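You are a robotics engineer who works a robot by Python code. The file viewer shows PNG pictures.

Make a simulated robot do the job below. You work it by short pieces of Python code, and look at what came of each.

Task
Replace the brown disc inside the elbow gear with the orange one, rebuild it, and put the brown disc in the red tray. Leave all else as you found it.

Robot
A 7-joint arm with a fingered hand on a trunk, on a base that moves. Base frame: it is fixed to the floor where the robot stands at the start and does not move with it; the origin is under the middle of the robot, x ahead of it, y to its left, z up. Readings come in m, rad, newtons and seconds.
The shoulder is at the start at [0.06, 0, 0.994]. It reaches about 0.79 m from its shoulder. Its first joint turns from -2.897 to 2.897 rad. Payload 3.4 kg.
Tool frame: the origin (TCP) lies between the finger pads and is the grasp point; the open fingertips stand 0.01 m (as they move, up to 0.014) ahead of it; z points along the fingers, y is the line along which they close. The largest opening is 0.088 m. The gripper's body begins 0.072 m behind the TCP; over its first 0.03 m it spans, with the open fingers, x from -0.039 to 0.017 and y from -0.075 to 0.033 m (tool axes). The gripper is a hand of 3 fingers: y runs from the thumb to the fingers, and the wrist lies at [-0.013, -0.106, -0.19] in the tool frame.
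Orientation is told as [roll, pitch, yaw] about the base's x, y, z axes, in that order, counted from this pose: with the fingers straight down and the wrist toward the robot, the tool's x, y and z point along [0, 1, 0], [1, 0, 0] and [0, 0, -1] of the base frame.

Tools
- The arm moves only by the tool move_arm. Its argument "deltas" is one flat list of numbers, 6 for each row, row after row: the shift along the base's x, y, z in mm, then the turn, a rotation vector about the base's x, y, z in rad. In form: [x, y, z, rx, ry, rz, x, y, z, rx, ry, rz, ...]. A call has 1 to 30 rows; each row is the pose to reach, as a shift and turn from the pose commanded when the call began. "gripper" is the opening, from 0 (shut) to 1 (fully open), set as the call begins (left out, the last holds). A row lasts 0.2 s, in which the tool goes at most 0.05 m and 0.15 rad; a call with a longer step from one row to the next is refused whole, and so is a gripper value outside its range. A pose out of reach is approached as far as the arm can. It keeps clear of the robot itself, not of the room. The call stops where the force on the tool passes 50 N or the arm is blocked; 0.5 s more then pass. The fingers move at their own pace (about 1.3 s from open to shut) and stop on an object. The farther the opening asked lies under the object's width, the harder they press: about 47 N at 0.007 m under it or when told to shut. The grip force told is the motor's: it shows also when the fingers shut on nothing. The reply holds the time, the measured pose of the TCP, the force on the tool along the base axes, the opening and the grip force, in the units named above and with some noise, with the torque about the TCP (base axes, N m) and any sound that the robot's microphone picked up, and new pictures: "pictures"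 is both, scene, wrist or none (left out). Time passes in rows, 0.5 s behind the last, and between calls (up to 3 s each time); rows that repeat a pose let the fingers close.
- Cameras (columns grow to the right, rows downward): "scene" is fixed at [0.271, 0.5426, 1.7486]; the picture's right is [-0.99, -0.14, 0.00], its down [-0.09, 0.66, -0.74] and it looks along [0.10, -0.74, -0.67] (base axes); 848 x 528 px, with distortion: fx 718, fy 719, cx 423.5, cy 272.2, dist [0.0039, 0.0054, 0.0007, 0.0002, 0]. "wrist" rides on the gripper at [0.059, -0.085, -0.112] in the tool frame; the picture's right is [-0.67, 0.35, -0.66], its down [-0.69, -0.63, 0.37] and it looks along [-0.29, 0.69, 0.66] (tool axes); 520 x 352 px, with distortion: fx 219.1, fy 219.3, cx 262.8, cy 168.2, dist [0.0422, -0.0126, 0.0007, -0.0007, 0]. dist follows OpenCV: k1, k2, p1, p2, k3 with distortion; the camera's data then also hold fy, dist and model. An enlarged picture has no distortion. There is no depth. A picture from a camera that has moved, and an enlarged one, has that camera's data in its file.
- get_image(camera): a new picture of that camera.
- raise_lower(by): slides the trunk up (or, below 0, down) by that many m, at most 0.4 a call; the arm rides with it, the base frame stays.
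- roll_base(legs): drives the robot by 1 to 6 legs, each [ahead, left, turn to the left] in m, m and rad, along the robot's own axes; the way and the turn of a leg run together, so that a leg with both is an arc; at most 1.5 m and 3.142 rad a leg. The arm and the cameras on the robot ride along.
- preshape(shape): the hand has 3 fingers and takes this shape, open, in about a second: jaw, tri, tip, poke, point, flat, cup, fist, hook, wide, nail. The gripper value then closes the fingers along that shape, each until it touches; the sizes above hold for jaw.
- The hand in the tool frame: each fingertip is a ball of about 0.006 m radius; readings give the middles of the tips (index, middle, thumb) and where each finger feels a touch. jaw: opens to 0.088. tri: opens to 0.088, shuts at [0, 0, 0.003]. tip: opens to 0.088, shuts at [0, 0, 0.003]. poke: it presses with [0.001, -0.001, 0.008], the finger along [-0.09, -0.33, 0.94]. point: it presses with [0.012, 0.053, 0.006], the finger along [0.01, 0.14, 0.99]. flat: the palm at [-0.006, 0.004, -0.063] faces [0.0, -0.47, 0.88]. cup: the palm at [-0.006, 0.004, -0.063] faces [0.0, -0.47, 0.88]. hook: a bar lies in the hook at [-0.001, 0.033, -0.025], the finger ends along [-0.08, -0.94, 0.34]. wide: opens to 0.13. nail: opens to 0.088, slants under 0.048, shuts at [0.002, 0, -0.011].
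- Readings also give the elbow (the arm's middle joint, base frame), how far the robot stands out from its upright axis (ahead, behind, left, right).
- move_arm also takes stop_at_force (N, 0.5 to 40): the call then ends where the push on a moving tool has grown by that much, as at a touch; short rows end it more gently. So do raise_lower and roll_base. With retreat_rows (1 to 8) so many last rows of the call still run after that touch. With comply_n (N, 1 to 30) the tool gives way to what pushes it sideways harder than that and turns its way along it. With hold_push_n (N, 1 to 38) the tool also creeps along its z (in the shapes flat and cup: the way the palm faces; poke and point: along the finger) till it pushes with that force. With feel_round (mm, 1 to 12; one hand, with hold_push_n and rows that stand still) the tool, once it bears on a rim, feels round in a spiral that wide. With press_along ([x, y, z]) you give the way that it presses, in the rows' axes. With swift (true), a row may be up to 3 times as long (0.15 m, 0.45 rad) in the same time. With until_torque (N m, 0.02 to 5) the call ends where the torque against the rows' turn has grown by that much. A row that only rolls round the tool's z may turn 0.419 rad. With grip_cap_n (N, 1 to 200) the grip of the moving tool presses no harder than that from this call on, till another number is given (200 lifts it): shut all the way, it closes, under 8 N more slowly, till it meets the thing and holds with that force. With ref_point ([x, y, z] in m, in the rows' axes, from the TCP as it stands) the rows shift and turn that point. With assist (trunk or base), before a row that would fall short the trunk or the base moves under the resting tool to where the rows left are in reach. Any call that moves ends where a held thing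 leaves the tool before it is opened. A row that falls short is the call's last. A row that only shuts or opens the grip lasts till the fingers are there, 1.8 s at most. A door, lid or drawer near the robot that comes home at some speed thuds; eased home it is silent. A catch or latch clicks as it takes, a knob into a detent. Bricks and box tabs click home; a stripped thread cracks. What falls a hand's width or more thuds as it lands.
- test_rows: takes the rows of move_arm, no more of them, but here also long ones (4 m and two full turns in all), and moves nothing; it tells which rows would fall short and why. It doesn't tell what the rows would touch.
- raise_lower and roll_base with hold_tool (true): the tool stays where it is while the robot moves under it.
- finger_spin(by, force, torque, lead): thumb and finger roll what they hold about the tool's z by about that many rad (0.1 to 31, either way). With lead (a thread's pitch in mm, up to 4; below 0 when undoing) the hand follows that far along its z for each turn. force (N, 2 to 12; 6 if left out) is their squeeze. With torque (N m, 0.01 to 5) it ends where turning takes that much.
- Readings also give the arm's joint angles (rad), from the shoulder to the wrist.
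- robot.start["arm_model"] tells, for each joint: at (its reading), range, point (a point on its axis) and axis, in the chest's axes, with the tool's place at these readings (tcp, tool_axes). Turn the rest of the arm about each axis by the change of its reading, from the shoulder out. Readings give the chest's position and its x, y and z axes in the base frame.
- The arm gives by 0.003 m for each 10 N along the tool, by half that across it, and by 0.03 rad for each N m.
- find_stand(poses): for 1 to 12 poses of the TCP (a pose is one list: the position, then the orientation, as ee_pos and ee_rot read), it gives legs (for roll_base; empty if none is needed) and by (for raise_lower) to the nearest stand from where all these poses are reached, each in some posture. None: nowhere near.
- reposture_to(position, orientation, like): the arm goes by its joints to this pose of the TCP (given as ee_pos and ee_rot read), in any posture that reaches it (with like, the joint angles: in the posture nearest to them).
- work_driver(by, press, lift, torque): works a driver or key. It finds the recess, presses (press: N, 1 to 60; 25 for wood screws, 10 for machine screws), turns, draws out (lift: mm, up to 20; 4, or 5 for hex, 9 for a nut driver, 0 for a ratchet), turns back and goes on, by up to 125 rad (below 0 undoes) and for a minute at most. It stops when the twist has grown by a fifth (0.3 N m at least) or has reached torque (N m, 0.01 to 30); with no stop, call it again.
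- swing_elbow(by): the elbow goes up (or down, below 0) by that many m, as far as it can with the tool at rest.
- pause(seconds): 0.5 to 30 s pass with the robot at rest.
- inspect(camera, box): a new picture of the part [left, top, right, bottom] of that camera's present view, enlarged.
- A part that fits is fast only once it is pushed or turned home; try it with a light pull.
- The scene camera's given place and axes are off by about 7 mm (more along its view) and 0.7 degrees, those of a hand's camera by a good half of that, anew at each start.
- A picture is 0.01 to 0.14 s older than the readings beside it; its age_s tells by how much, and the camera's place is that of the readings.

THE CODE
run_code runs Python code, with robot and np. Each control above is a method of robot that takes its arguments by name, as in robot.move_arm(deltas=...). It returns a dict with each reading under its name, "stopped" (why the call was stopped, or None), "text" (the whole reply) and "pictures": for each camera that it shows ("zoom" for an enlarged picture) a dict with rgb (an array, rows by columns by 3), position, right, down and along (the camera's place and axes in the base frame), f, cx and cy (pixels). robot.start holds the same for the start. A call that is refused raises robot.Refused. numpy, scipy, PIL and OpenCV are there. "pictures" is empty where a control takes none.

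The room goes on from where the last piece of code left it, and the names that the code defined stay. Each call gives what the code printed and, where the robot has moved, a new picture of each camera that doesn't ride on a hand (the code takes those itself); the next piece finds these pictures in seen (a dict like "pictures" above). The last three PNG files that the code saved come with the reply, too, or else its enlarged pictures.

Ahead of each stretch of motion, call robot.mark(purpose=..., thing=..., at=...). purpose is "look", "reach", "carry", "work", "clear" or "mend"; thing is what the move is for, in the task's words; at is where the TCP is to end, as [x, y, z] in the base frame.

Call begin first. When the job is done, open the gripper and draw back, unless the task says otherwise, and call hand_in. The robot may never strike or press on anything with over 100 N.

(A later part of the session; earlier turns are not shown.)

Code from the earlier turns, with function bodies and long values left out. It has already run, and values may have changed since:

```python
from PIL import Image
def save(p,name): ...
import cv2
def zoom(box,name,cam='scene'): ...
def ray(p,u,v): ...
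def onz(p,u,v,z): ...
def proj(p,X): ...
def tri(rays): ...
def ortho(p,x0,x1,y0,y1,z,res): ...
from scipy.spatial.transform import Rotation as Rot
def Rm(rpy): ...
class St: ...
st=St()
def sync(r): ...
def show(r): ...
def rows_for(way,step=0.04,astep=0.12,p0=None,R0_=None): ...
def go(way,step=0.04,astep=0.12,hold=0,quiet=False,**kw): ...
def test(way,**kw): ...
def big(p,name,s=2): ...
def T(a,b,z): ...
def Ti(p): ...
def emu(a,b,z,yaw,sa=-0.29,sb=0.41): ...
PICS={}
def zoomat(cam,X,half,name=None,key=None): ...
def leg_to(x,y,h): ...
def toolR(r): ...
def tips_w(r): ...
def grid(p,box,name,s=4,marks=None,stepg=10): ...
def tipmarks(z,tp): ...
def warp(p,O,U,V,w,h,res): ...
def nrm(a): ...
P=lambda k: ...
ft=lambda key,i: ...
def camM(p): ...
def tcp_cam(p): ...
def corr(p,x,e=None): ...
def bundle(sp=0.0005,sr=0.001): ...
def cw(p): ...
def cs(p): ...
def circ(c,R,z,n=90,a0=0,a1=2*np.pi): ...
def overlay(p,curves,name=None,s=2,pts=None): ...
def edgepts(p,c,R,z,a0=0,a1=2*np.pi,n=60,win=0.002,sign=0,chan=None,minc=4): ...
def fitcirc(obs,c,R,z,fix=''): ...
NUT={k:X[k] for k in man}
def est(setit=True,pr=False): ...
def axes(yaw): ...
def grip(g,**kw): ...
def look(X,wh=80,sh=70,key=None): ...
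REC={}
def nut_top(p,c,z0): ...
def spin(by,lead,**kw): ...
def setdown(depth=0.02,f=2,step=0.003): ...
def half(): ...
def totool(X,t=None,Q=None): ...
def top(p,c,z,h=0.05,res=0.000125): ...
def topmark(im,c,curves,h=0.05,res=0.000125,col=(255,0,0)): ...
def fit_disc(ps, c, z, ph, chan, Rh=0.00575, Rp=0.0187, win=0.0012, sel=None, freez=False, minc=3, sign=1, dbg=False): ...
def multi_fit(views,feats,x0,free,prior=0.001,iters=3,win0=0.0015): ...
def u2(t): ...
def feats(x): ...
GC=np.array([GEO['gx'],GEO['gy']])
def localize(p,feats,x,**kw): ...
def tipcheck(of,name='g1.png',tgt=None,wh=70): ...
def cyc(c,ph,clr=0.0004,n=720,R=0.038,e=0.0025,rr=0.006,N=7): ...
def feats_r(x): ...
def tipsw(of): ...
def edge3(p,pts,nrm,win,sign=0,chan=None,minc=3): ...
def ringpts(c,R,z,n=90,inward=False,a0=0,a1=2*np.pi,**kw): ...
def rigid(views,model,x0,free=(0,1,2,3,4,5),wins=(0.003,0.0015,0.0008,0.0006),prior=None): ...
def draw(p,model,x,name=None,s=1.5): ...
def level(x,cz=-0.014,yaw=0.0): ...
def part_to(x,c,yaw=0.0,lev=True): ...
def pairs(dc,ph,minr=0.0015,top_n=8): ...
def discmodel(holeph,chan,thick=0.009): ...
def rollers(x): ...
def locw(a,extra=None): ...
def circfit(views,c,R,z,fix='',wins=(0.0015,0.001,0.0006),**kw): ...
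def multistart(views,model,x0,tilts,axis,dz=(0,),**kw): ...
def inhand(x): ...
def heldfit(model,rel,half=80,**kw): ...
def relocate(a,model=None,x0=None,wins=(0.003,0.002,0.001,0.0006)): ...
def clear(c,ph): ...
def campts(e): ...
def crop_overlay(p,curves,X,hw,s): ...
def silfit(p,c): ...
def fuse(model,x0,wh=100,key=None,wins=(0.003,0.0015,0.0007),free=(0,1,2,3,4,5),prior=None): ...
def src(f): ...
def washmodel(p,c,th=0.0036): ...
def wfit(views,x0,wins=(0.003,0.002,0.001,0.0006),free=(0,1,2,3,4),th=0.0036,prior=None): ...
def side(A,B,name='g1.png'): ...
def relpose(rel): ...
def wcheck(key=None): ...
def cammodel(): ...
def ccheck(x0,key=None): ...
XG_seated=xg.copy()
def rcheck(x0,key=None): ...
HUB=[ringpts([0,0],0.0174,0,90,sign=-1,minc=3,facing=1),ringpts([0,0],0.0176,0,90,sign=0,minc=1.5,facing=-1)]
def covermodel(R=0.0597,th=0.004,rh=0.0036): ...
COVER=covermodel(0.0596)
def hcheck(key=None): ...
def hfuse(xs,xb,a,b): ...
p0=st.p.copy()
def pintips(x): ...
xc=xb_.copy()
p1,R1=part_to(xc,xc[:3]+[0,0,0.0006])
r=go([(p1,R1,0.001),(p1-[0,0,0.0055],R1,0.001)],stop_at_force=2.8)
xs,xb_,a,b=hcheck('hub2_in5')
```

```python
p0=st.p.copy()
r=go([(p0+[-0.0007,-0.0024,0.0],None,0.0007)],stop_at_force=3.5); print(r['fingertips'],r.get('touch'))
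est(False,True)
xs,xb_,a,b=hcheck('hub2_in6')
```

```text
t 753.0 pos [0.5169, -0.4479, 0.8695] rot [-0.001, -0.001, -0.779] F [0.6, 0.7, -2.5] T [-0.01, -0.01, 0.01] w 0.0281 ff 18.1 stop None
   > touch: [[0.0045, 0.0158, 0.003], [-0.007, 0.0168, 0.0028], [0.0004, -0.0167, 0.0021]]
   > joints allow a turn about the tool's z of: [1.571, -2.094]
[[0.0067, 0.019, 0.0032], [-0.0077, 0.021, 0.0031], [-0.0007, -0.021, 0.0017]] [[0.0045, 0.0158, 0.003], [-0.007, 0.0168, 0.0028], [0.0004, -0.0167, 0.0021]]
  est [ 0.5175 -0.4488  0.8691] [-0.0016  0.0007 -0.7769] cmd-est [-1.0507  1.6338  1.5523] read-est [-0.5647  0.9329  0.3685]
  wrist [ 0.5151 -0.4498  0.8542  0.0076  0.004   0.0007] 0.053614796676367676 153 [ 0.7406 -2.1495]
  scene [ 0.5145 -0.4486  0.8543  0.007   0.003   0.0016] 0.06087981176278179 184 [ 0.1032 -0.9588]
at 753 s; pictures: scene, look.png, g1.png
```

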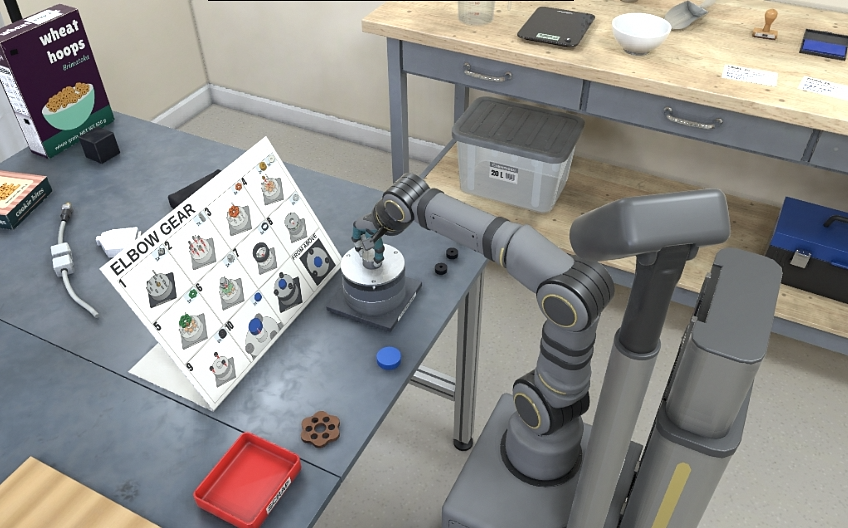

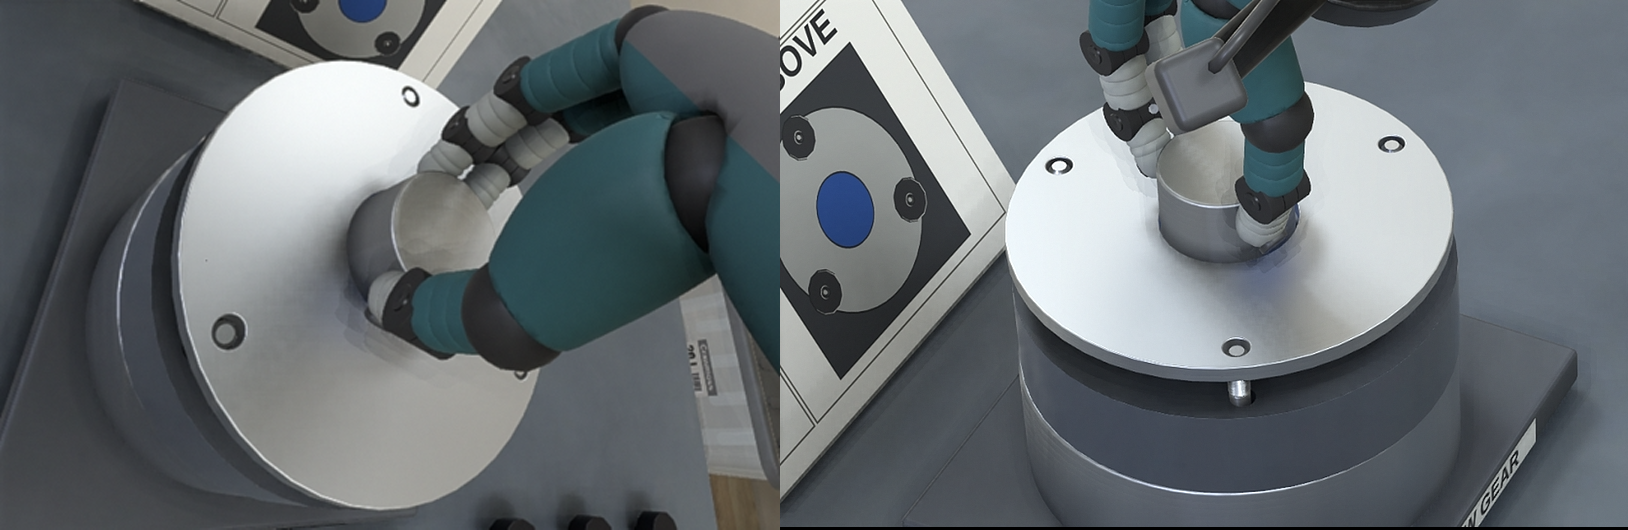

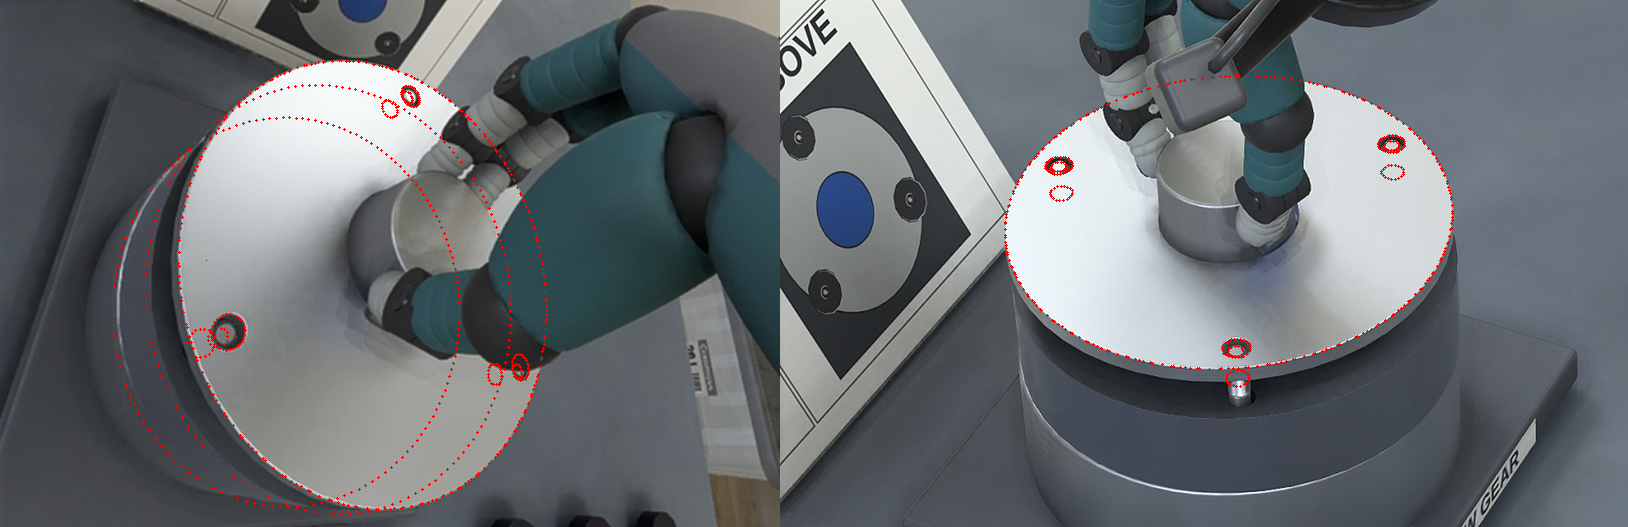

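```python
p0=st.p.copy()
r=go([(p0+[-0.0005,0.0005,-0.001],None,0.001),(p0+[-0.0005,0.0005,-0.0135],None,0.0013)],stop_at_force=3.5); print(r['fingertips'],r.get('touch'))
est(False,True)
xs,xb_,a,b=hcheck('hub2_in7')
```

```text
t 755.3 pos [0.5159, -0.4481, 0.8645] rot [-0.001, -0.001, -0.779] F [-0.1, 0.5, -1.1] T [0.01, -0.04, 0.0] w 0.028 ff 17.8 stop stopped in row 9: the force on the tool changed by as much as was asked; the commanded pose now lies on the row's line, as far along as the tool got
   > touch: [[0.0054, 0.0156, 0.003], [-0.007, 0.0173, 0.0025], [-0.0008, -0.0168, 0.0022]]
   > joints allow a turn about the tool's z of: [1.571, -2.094]
   > stopped in row 9: the force on the tool changed by as much as was asked; the commanded pose now lies on the row's line, as far along as the tool got
[[0.0067, 0.019, 0.0032], [-0.0077, 0.021, 0.0031], [-0.0018, -0.0205, 0.0013]] [[0.0054, 0.0156, 0.003], [-0.007, 0.0173, 0.0025], [-0.0008, -0.0168, 0.0022]]
  est [ 0.5159 -0.4481  0.8652] [-0.0006  0.0004 -0.7778] cmd-est [ 0.0106 -0.0016 -0.7043] read-est [ 0.0106 -0.0016 -0.7043]
  wrist [ 0.514  -0.4486  0.8507  0.0199  0.0062 -0.0019] 0.06146749029522537 138 [-0.4149 -0.9761]
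  scene [ 0.5141 -0.4487  0.8496  0.0156  0.0015 -0.0011] 0.04408642105739255 156 [-0.2714 -1.0879]
at 755 s; pictures: scene, look.png, g1.png
```

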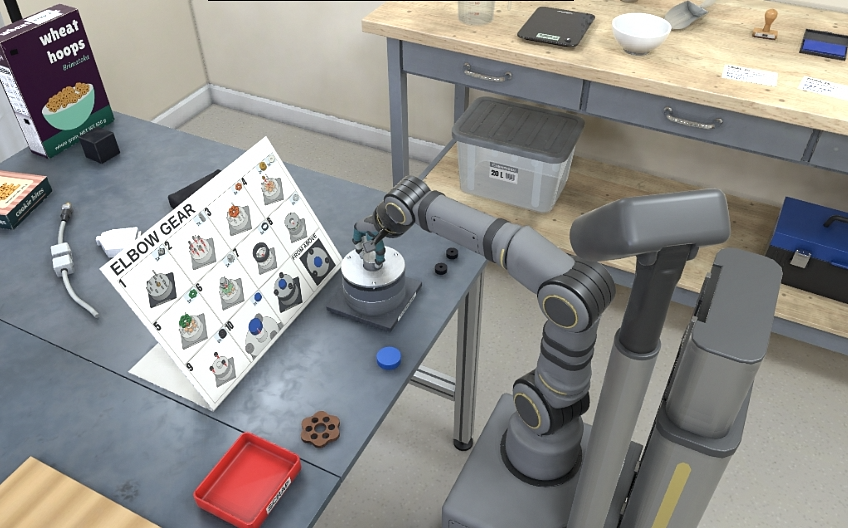

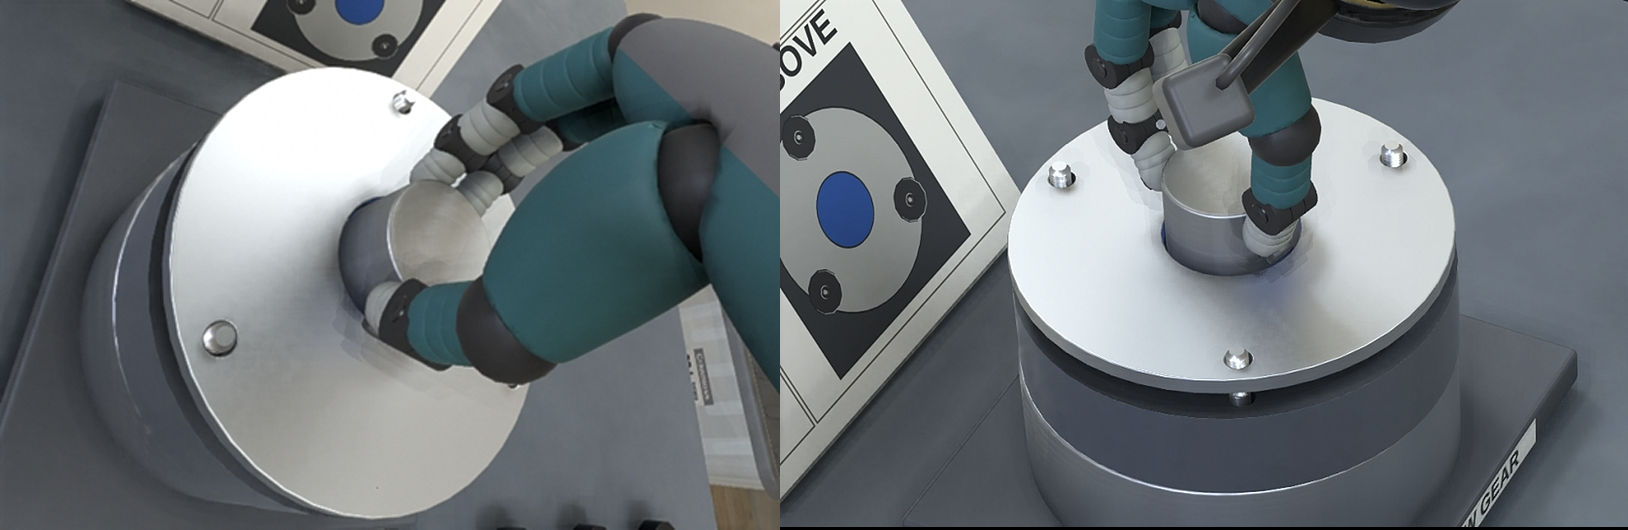

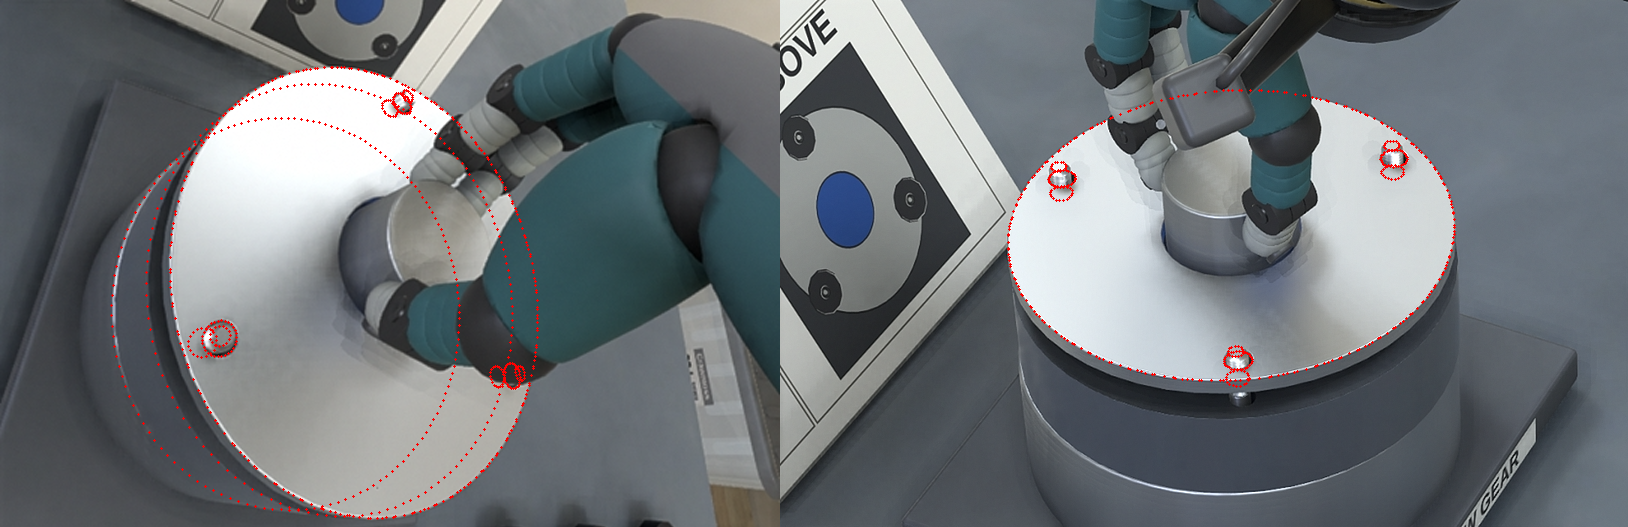

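```python
p0=st.p.copy()
r=go([(p0+[0.0001,0.0006,0.0006],None,0.001),(p0+[0.0002,0.0012,0.0003],None,0.001),(p0+[0.0002,0.0012,-0.009],None,0.0012)],stop_at_force=3.5); print(r['fingertips'],r.get('touch'))
est(False,True)
xs,xb_,a,b=hcheck('hub2_in8')
```

```text
t 757.6 pos [0.5155, -0.4481, 0.8577] rot [-0.001, -0.002, -0.779] F [0.8, 0.7, 0.1] T [-0.03, 0.0, 0.02] w 0.0282 ff 18.3 stop None
   > touch: [[0.0054, 0.0159, 0.0028], [-0.0076, 0.0174, 0.0033], [0.0, -0.0163, 0.0021]]
   > joints allow a turn about the tool's z of: [1.745, -2.269]
[[0.0067, 0.019, 0.0032], [-0.0075, 0.0216, 0.0031], [0.0002, -0.0193, 0.001]] [[0.0054, 0.0159, 0.0028], [-0.0076, 0.0174, 0.0033], [0.0, -0.0163, 0.0021]]
  est [ 0.5169 -0.4455  0.8577] [ 0.0018 -0.0023 -0.7774] cmd-est [-0.8241 -1.3956 -2.1848] read-est [-1.4241 -2.5956  0.0152]
  wrist [ 0.5151 -0.4463  0.8438 -0.0015 -0.0005 -0.0011] 0.06545453560219405 126 [0.6687 1.3011]
  scene [ 0.5139 -0.4471  0.8427 -0.0041 -0.0026  0.0009] 0.04939706862755466 149 [-0.4731  0.4819]
at 758 s; pictures: scene, look.png, g1.png
```

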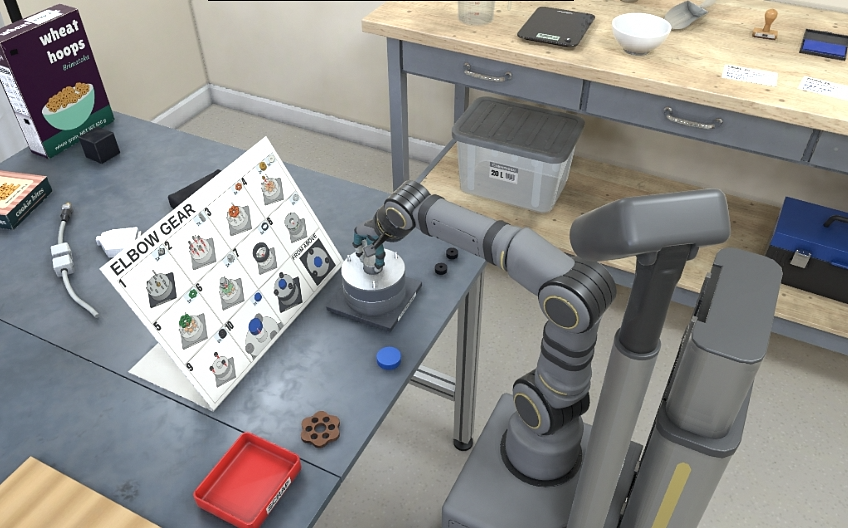

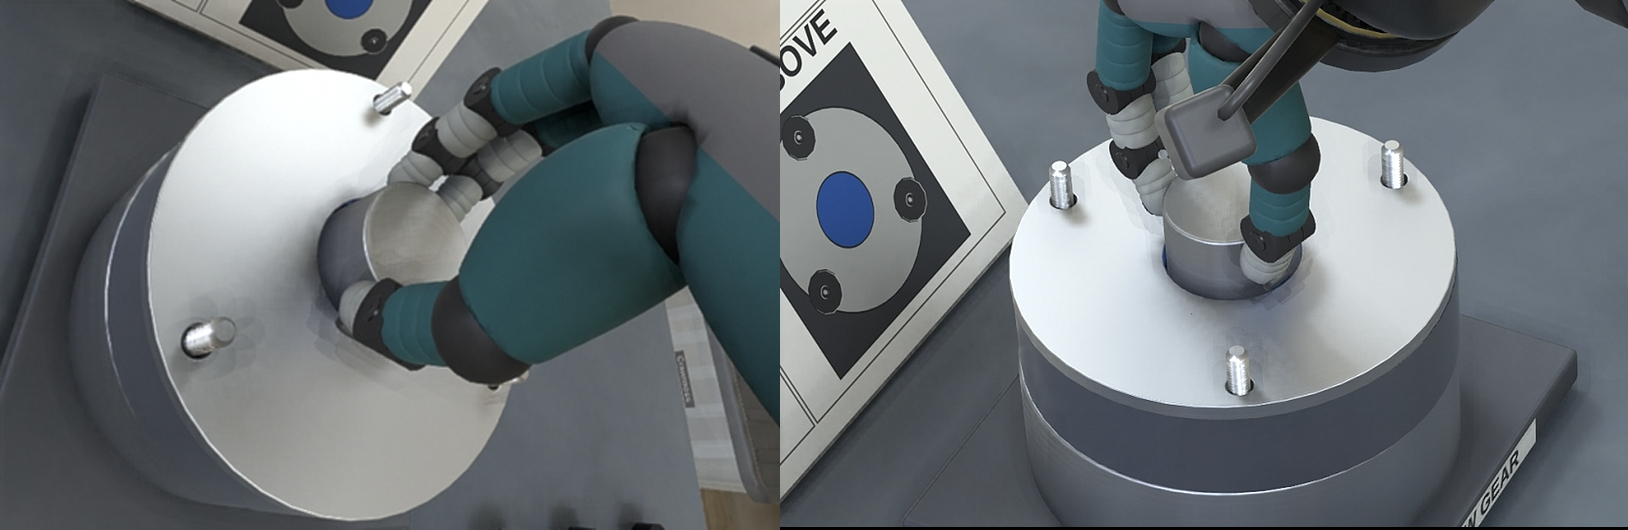

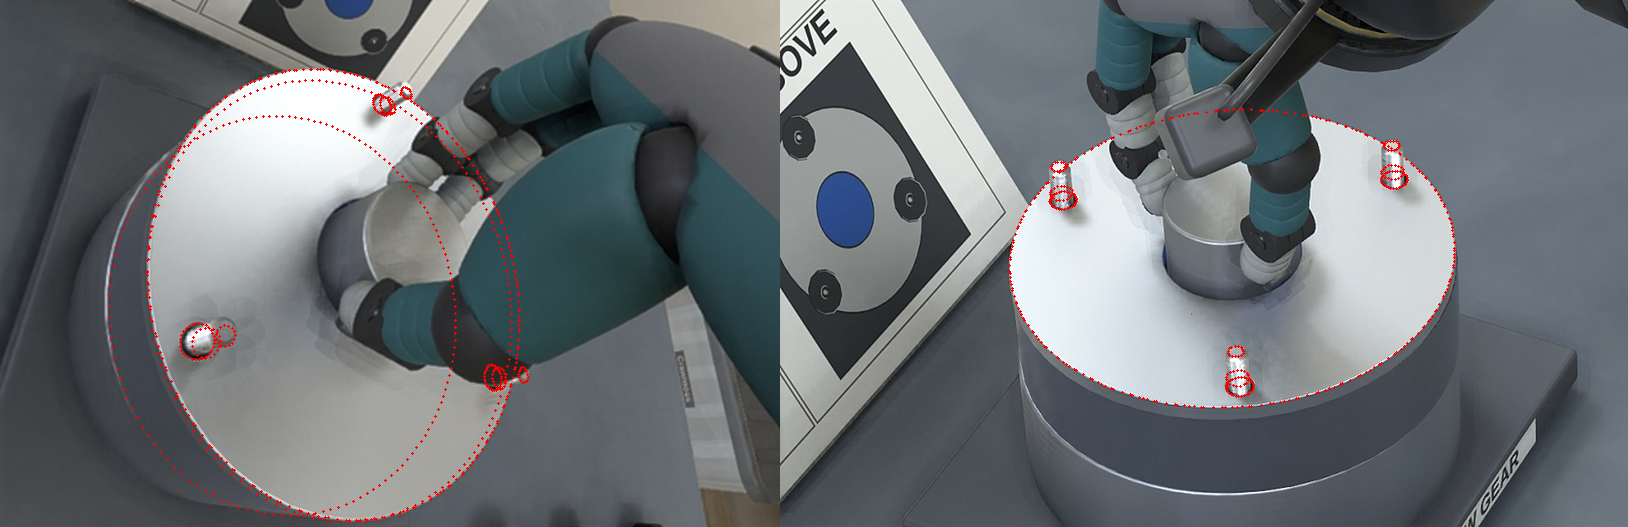

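```python
p0=st.p.copy()
r=go([(p0+[0,0,-0.003],None,0.001)],stop_at_force=4); est(False,True)
b=cs(zoomat('scene',[*GC,0.85],45))
zz=PICS['hub_grip'][1]
I1=top(zz,GC,0.8602,h=0.03,res=0.0001); I2=top(b,GC,0.8602,h=0.03,res=0.0001)
for I in (I1,I2):
    for s in np.linspace(0,6.28,60): cv2.circle(I,(int(300+178*np.cos(s)),int(300+178*np.sin(s))),1,(255,0,0),-1)
Image.fromarray(np.hstack([I1,I2])).save('g1.png')
for k in PICS:
    if k.startswith('nut'):
        q=PICS[k][-1]; print(k,q['time'],q['ee_pos'],q['ee_rot'],q['grip_width'],q['finger_force'],q['force'],q['torque'])
zn=PICS['R_nuts']; zn=zn[0] if isinstance(zn,tuple) else zn; big(zn,'g2.png',1.5)
```

```text
t 758.9 pos [0.5154, -0.448, 0.8577] rot [-0.001, -0.002, -0.779] F [1.5, 0.4, -0.7] T [0.0, 0.0, 0.0] w 0.0282 ff 18.0 stop stopped in row 3: the force on the tool changed by as much as was asked; the commanded pose now lies on the row's line, as far along as the tool got
   > touch: [[0.0053, 0.0163, 0.003], [-0.0077, 0.0176, 0.0016], [0.0004, -0.0175, 0.0021]]
   > joints allow a turn about the tool's z of: [1.745, -2.269]
   > stopped in row 3: the force on the tool changed by as much as was asked; the commanded pose now lies on the row's line, as far along as the tool got
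  est [ 0.5167 -0.4454  0.8576] [ 0.0016 -0.0016 -0.7775] cmd-est [-1.3467 -2.6257  0.0561] read-est [-1.3467 -2.6257  0.0561]
nutL_pre 26.1 [0.504, -0.3993, 0.9005] [0.002, 0.005, -0.351] 0.0757 0.1 [0.8, -0.5, -0.4] [-0.01, 0.02, 0.03]
nutL_at 31.9 [0.5021, -0.3978, 0.8573] [-0.006, -0.001, -0.353] 0.0347 0.0 [-0.5, -0.4, 0.2] [-0.01, 0.0, -0.03]
nutL_1 66.8 [0.5022, -0.3993, 0.8588] [-0.005, 0.004, -0.356] 0.033 0.1 [-0.3, -0.1, -0.3] [0.01, 0.0, 0.0]
nutL_2 139.8 [0.5022, -0.3986, 0.8615] [-0.017, -0.005, 1.211] 0.0371 0.0 [-0.4, -0.7, 0.4] [0.0, -0.01, 0.01]
nutL_3 161.6 [0.5039, -0.3977, 0.8662] [-0.008, -0.004, 1.216] 0.0184 5.9 [-0.3, -0.3, 0.6] [-0.02, 0.0, -0.03]
nutL_4 166.5 [0.396, -0.5411, 0.7907] [0.003, 0.001, -0.795] 0.0181 10.3 [0.0, -0.1, -0.7] [0.05, -0.04, 0.02]
nutF_pre 172.7 [0.5655, -0.4625, 0.8678] [-0.001, -0.001, -0.753] 0.0353 0.1 [0.7, 0.9, -0.1] [0.03, -0.01, -0.02]
nutF_1 238.0 [0.5643, -0.4641, 0.8595] [-0.007, -0.002, 0.814] 0.0299 0.0 [0.5, -0.3, 0.1] [0.01, 0.03, 0.0]
nutF_2 308.5 [0.5646, -0.4656, 0.8612] [-0.017, -0.012, 0.817] 0.0267 0.1 [0.5, 0.1, -0.1] [-0.01, 0.01, -0.03]
nutF_3 366.3 [0.5653, -0.4649, 0.8666] [-0.016, -0.019, 0.808] 0.0216 5.7 [-0.1, 0.7, -0.4] [0.01, 0.01, -0.03]
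nutF_4 372.4 [0.3787, -0.593, 0.7758] [0.003, 0.0, -0.801] 0.0209 10.1 [-0.5, 0.4, 1.3] [-0.03, -0.01, 0.01]
nutR_0 376.3 [0.4763, -0.4827, 0.8567] [-0.007, 0.0, -0.702] 0.0371 0.2 [0.1, -0.3, -0.3] [0.0, -0.02, -0.01]
nutR_1 450.8 [0.4759, -0.4861, 0.8624] [-0.016, 0.002, 0.865] 0.03 0.1 [-1.0, -0.1, -0.3] [0.01, -0.03, -0.02]
nutR_2 499.1 [0.4775, -0.4868, 0.8654] [0.0, 0.001, 0.871] 0.0204 6.2 [0.2, 0.1, 0.9] [-0.01, 0.0, 0.02]
nutR_4 505.2 [0.3604, -0.6481, 0.7739] [0.0, 0.0, -0.802] 0.0191 10.4 [-0.4, -0.1, 2.0] [0.0, 0.0, -0.04]
at 759 s; pictures: scene, g1.png, g2.png
```

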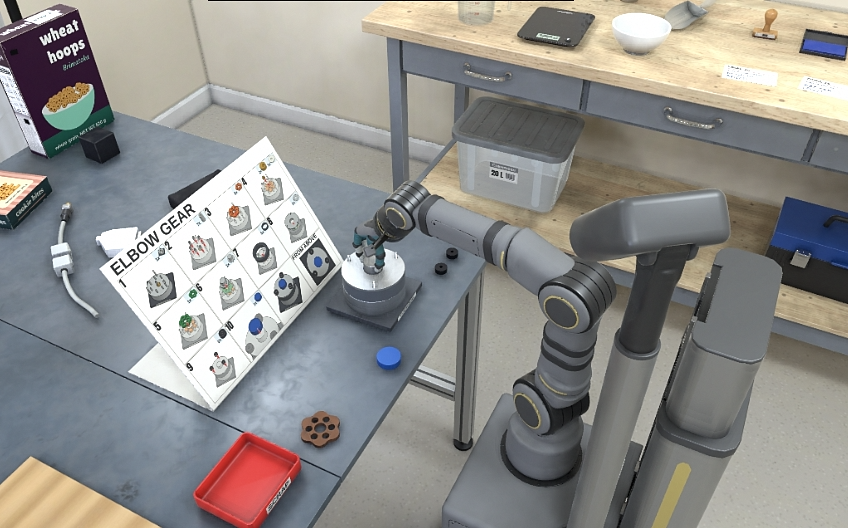

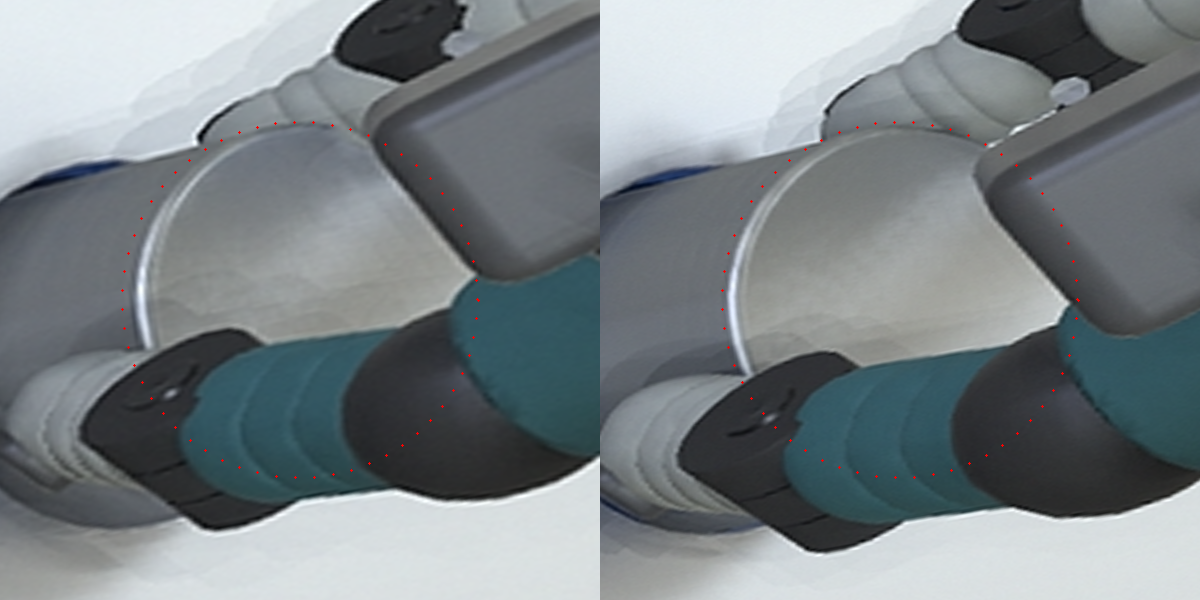

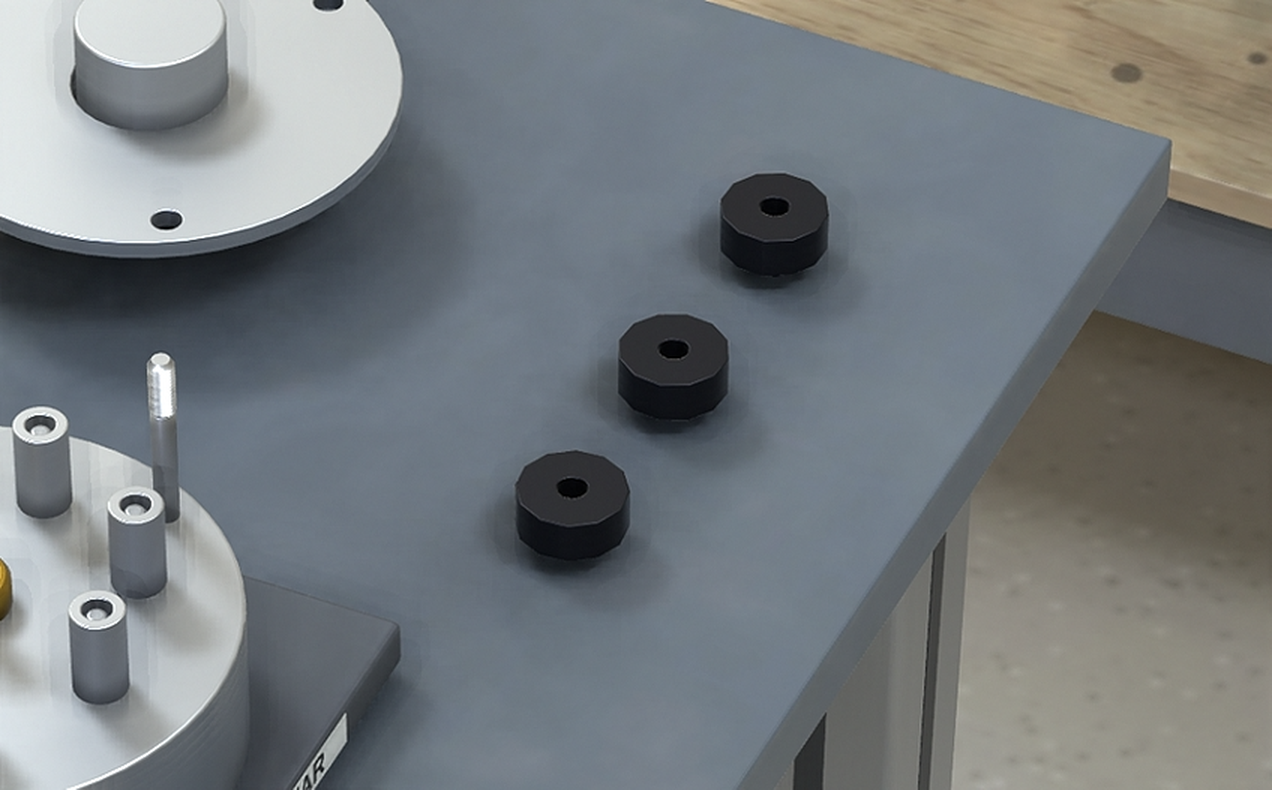

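```python
NUTM=[ringpts([0,0],0.0122,0,60,sign=1,minc=3,facing=-1),ringpts([0,0],0.0033,0,30,sign=1,minc=2),ringpts([0,0],0.0122,0,60,sign=-1,minc=1.5,facing=1)]
XN={}; A=zn['rgb']
for k in ('nutL','nutF','nutR'):
    p=REC[k+'_put'][0]; x,res,n=rigid([zn],NUTM,[p[0],p[1],0.776,0,0,0],free=(0,1),wins=(0.004,0.002,0.001,0.0006)); XN[k]=x; print(k,x,res,n,p)
    A=draw(dict(zn,rgb=A),NUTM,x,None,1)
Image.fromarray(A[60:420,300:620]).resize((960,1080),Image.LANCZOS).save('g1.png')
print(NUT)
for k,y in (('nutL',0.6),('nutF',0.3),('nutR',0.2)):
    for yy in (0.2,-0.3):
        test([(np.r_[XN[k][:2],0.83],yy),(np.r_[XN[k][:2],0.775],yy),(np.r_[XN[k][:2],0.88],yy),(np.r_[NUT[k][:2],0.88],y),(np.r_[NUT[k][:2],0.857],y),(np.r_[NUT[k][:2],0.857],y-1.57)])
for k in ('nutL_at','nutL_3','nutL_4'): print(k,len(PICS[k]),PICS[k][-1]['fingertips'])
side(PICS['nutL_at'][1]['rgb'] if len(PICS['nutL_at'])==3 else PICS['nutL_at'][0]['rgb'],PICS['nutL_4'][1]['rgb'] if len(PICS['nutL_4'])==3 else PICS['nutL_4'][0]['rgb'],'g2.png')
```

```text
nutL [ 0.3959 -0.5421  0.776   0.      0.      0.    ] 0.10333684892371853 66 [ 0.397  -0.5429  0.776 ]
nutF [ 0.3787 -0.5925  0.776   0.      0.      0.    ] 0.09854586543883714 62 [ 0.3791 -0.5925  0.7762]
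nutR [ 0.3609 -0.6467  0.776   0.      0.      0.    ] 0.0952368947019222 65 [ 0.3604 -0.6465  0.7748]
{'nutL': array([ 0.5027, -0.397 ,  0.859 ]), 'nutF': array([ 0.564, -0.463,  0.859]), 'nutR': array([ 0.4764, -0.4834,  0.8587])}
every row is in reach
fingertips at the last pose, as now bent (base frame): [[0.52, -0.408, 0.853], [0.509, -0.418, 0.853], [0.492, -0.38, 0.854]]
every row is in reach
fingertips at the last pose, as now bent (base frame): [[0.52, -0.408, 0.853], [0.509, -0.418, 0.853], [0.492, -0.38, 0.854]]
every row is in reach
fingertips at the last pose, as now bent (base frame): [[0.577, -0.478, 0.853], [0.563, -0.484, 0.853], [0.559, -0.443, 0.854]]
every row is in reach
fingertips at the last pose, as now bent (base frame): [[0.577, -0.478, 0.853], [0.563, -0.484, 0.853], [0.559, -0.443, 0.854]]
every row is in reach
fingertips at the last pose, as now bent (base frame): [[0.488, -0.5, 0.853], [0.474, -0.505, 0.853], [0.473, -0.463, 0.854]]
every row is in reach
fingertips at the last pose, as now bent (base frame): [[0.488, -0.5, 0.853], [0.474, -0.505, 0.853], [0.473, -0.463, 0.854]]
nutL_at 3 [[0.0006, 0.0213, 0.0038], [-0.0086, -0.0028, -0.04], [0.0005, -0.0228, 0.0017]]
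nutL_3 3 [[-0.0002, 0.0154, 0.004], [-0.0064, -0.0006, -0.0496], [-0.001, -0.0184, 0.0017]]
nutL_4 3 [[-0.0002, 0.0154, 0.004], [-0.0064, -0.0006, -0.0496], [-0.0002, -0.0161, 0.002]]
at 759 s; pictures: scene, g1.png, g2.png
```

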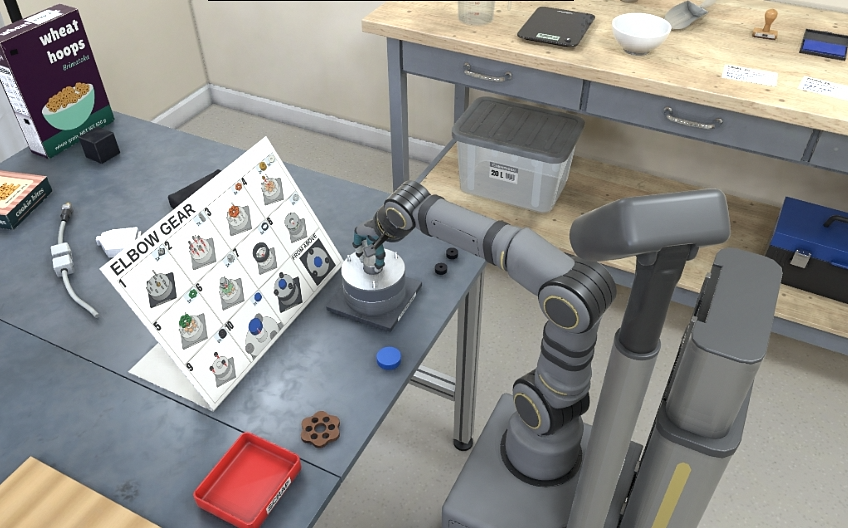

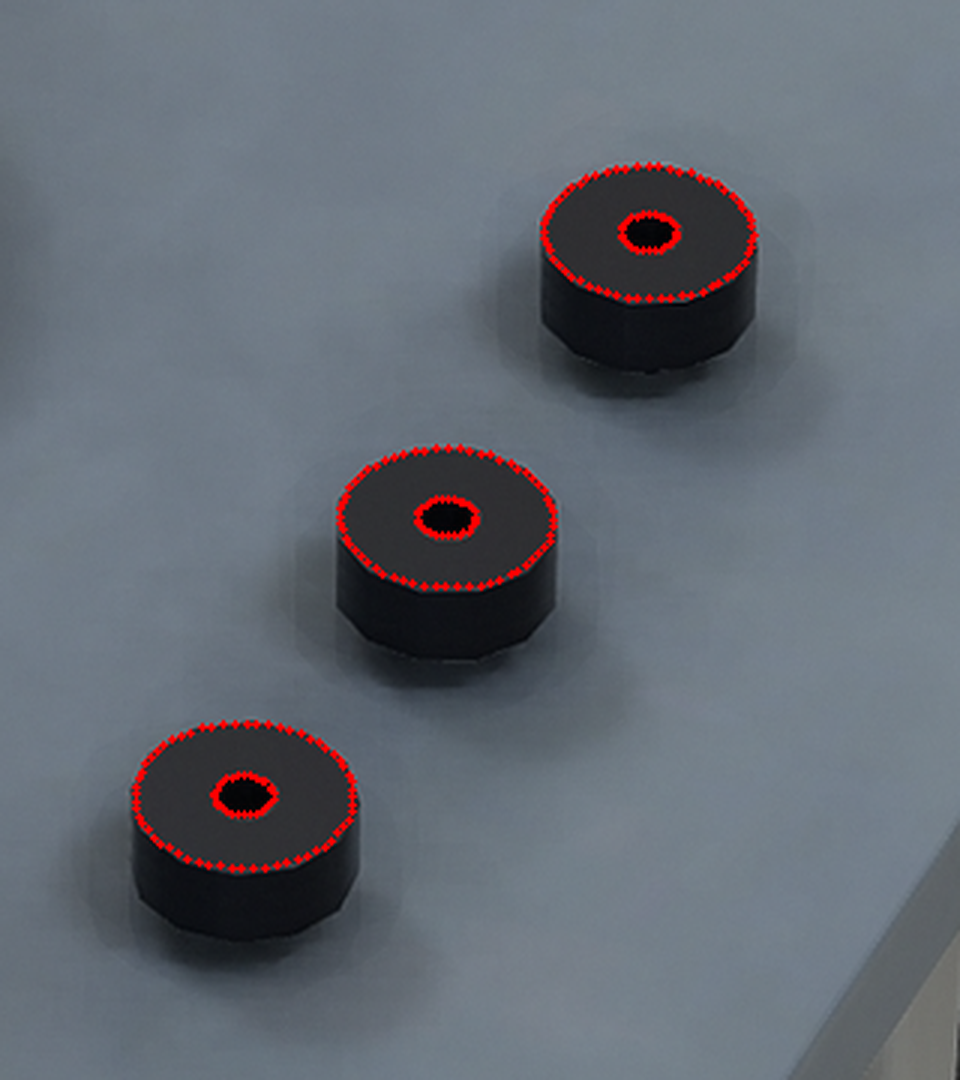

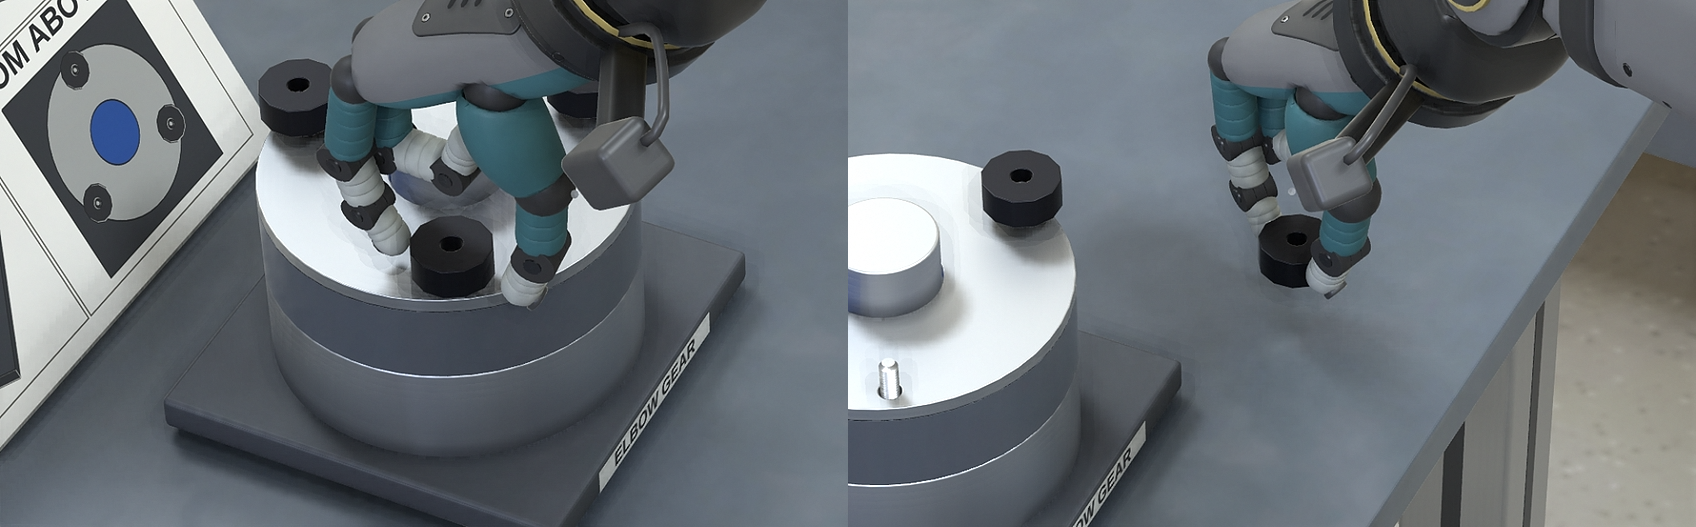

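```python
robot.mark(purpose='clear',thing='hub with cover',at=[0.51,-0.455,0.89])
p0=st.p.copy()
r=go([(p0+[0,0,0.0005],None)],gripper=0.55,hold=1); print(r['fingertips'],r.get('touch'))
r=go([(p0+[0,0,0.016],None,0.016),(p0+[-0.008,-0.006,0.034],[0,0,-0.7],0.02)],quiet=True)
def tonut(k,via,yaw=0.1):
    X=XN[k]
    robot.mark(purpose='reach',thing='thumb nut',at=[X[0],X[1],0.774])
    r=go(via+[([X[0]+0.006,X[1]+0.006,0.83],[0,0,yaw],0.035),([X[0],X[1],0.795],None,0.02)],gripper=0.42,grip_cap_n=8)
    t,Q=est(False,True)
    a,b=look([*X[:2],0.78],70,40,key=k+'2_pre')
    xa,res,n=rigid([a],NUTM,X,free=(0,1,2),wins=(0.004,0.002,0.001,0.0006),prior=[0.002,0.002,0.001,1,1,1]); of=(X-xa)[:3]; print('of',of*1000,res,n)
    tp=tipcheck(of,'g1.png'); d=(tp[0]+tp[2])/2-X[:3]; print('tips-nut',d*1000); draw(a,NUTM,xa,'g2.png',1.5)
    return d,of
r=robot.preshape(shape='tip'); st.r=r
d,of=tonut('nutL',[([0.45,-0.50,0.885],[0,0,-0.3],0.035)])
zs2=cs(zoomat('scene',[*GC,0.85],45)); print(rigid([zs2],COVER,np.r_[GC,0.843,0,0,0],free=(0,1,5),wins=(0.002,0.001,0.0006)), rigid([zs2],HUB,np.r_[GC,0.8602,0,0,0],free=(0,1),wins=(0.003,0.001,0.0006)))
```

```text
t 760.4 pos [0.5152, -0.4482, 0.8576] rot [-0.001, -0.001, -0.779] F [0.8, 0.2, 0.5] T [0.0, -0.01, 0.0] w 0.0469 ff 0.0 stop None
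   > joints allow a turn about the tool's z of: [1.745, -2.269]
[[0.0069, 0.0298, 0.0032], [-0.0075, 0.0302, 0.0027], [0.0007, -0.0314, 0.0024]] None
t 765.7 pos [0.398, -0.5399, 0.7936] rot [-0.003, 0.007, 0.102] F [0.1, -0.2, -0.7] T [0.01, 0.0, 0.01] w 0.0378 ff 0.0 stop None
   > joints allow a turn about the tool's z of: [3.316, -1.396]
  est [ 0.3964 -0.5401  0.7948] [-0.004  0.007  0.102] cmd-est [-0.5425 -2.0839  0.1575] read-est [ 1.5722  0.1643 -1.2425]
of [ 5.0219 -1.4407 -5.6309] 0.07845108743641249 73
tips-nut [ 5.5642  0.4829 10.8623]
(array([ 0.5139, -0.4469,  0.843 ,  0.    ,  0.    , -0.0001]), 0.10494968044788555, 170) (array([ 0.5138, -0.4475,  0.8602,  0.    ,  0.    ,  0.    ]), 0.11499075064524966, 76)
at 766 s; pictures: scene, look.png, g1.png, g2.png
```

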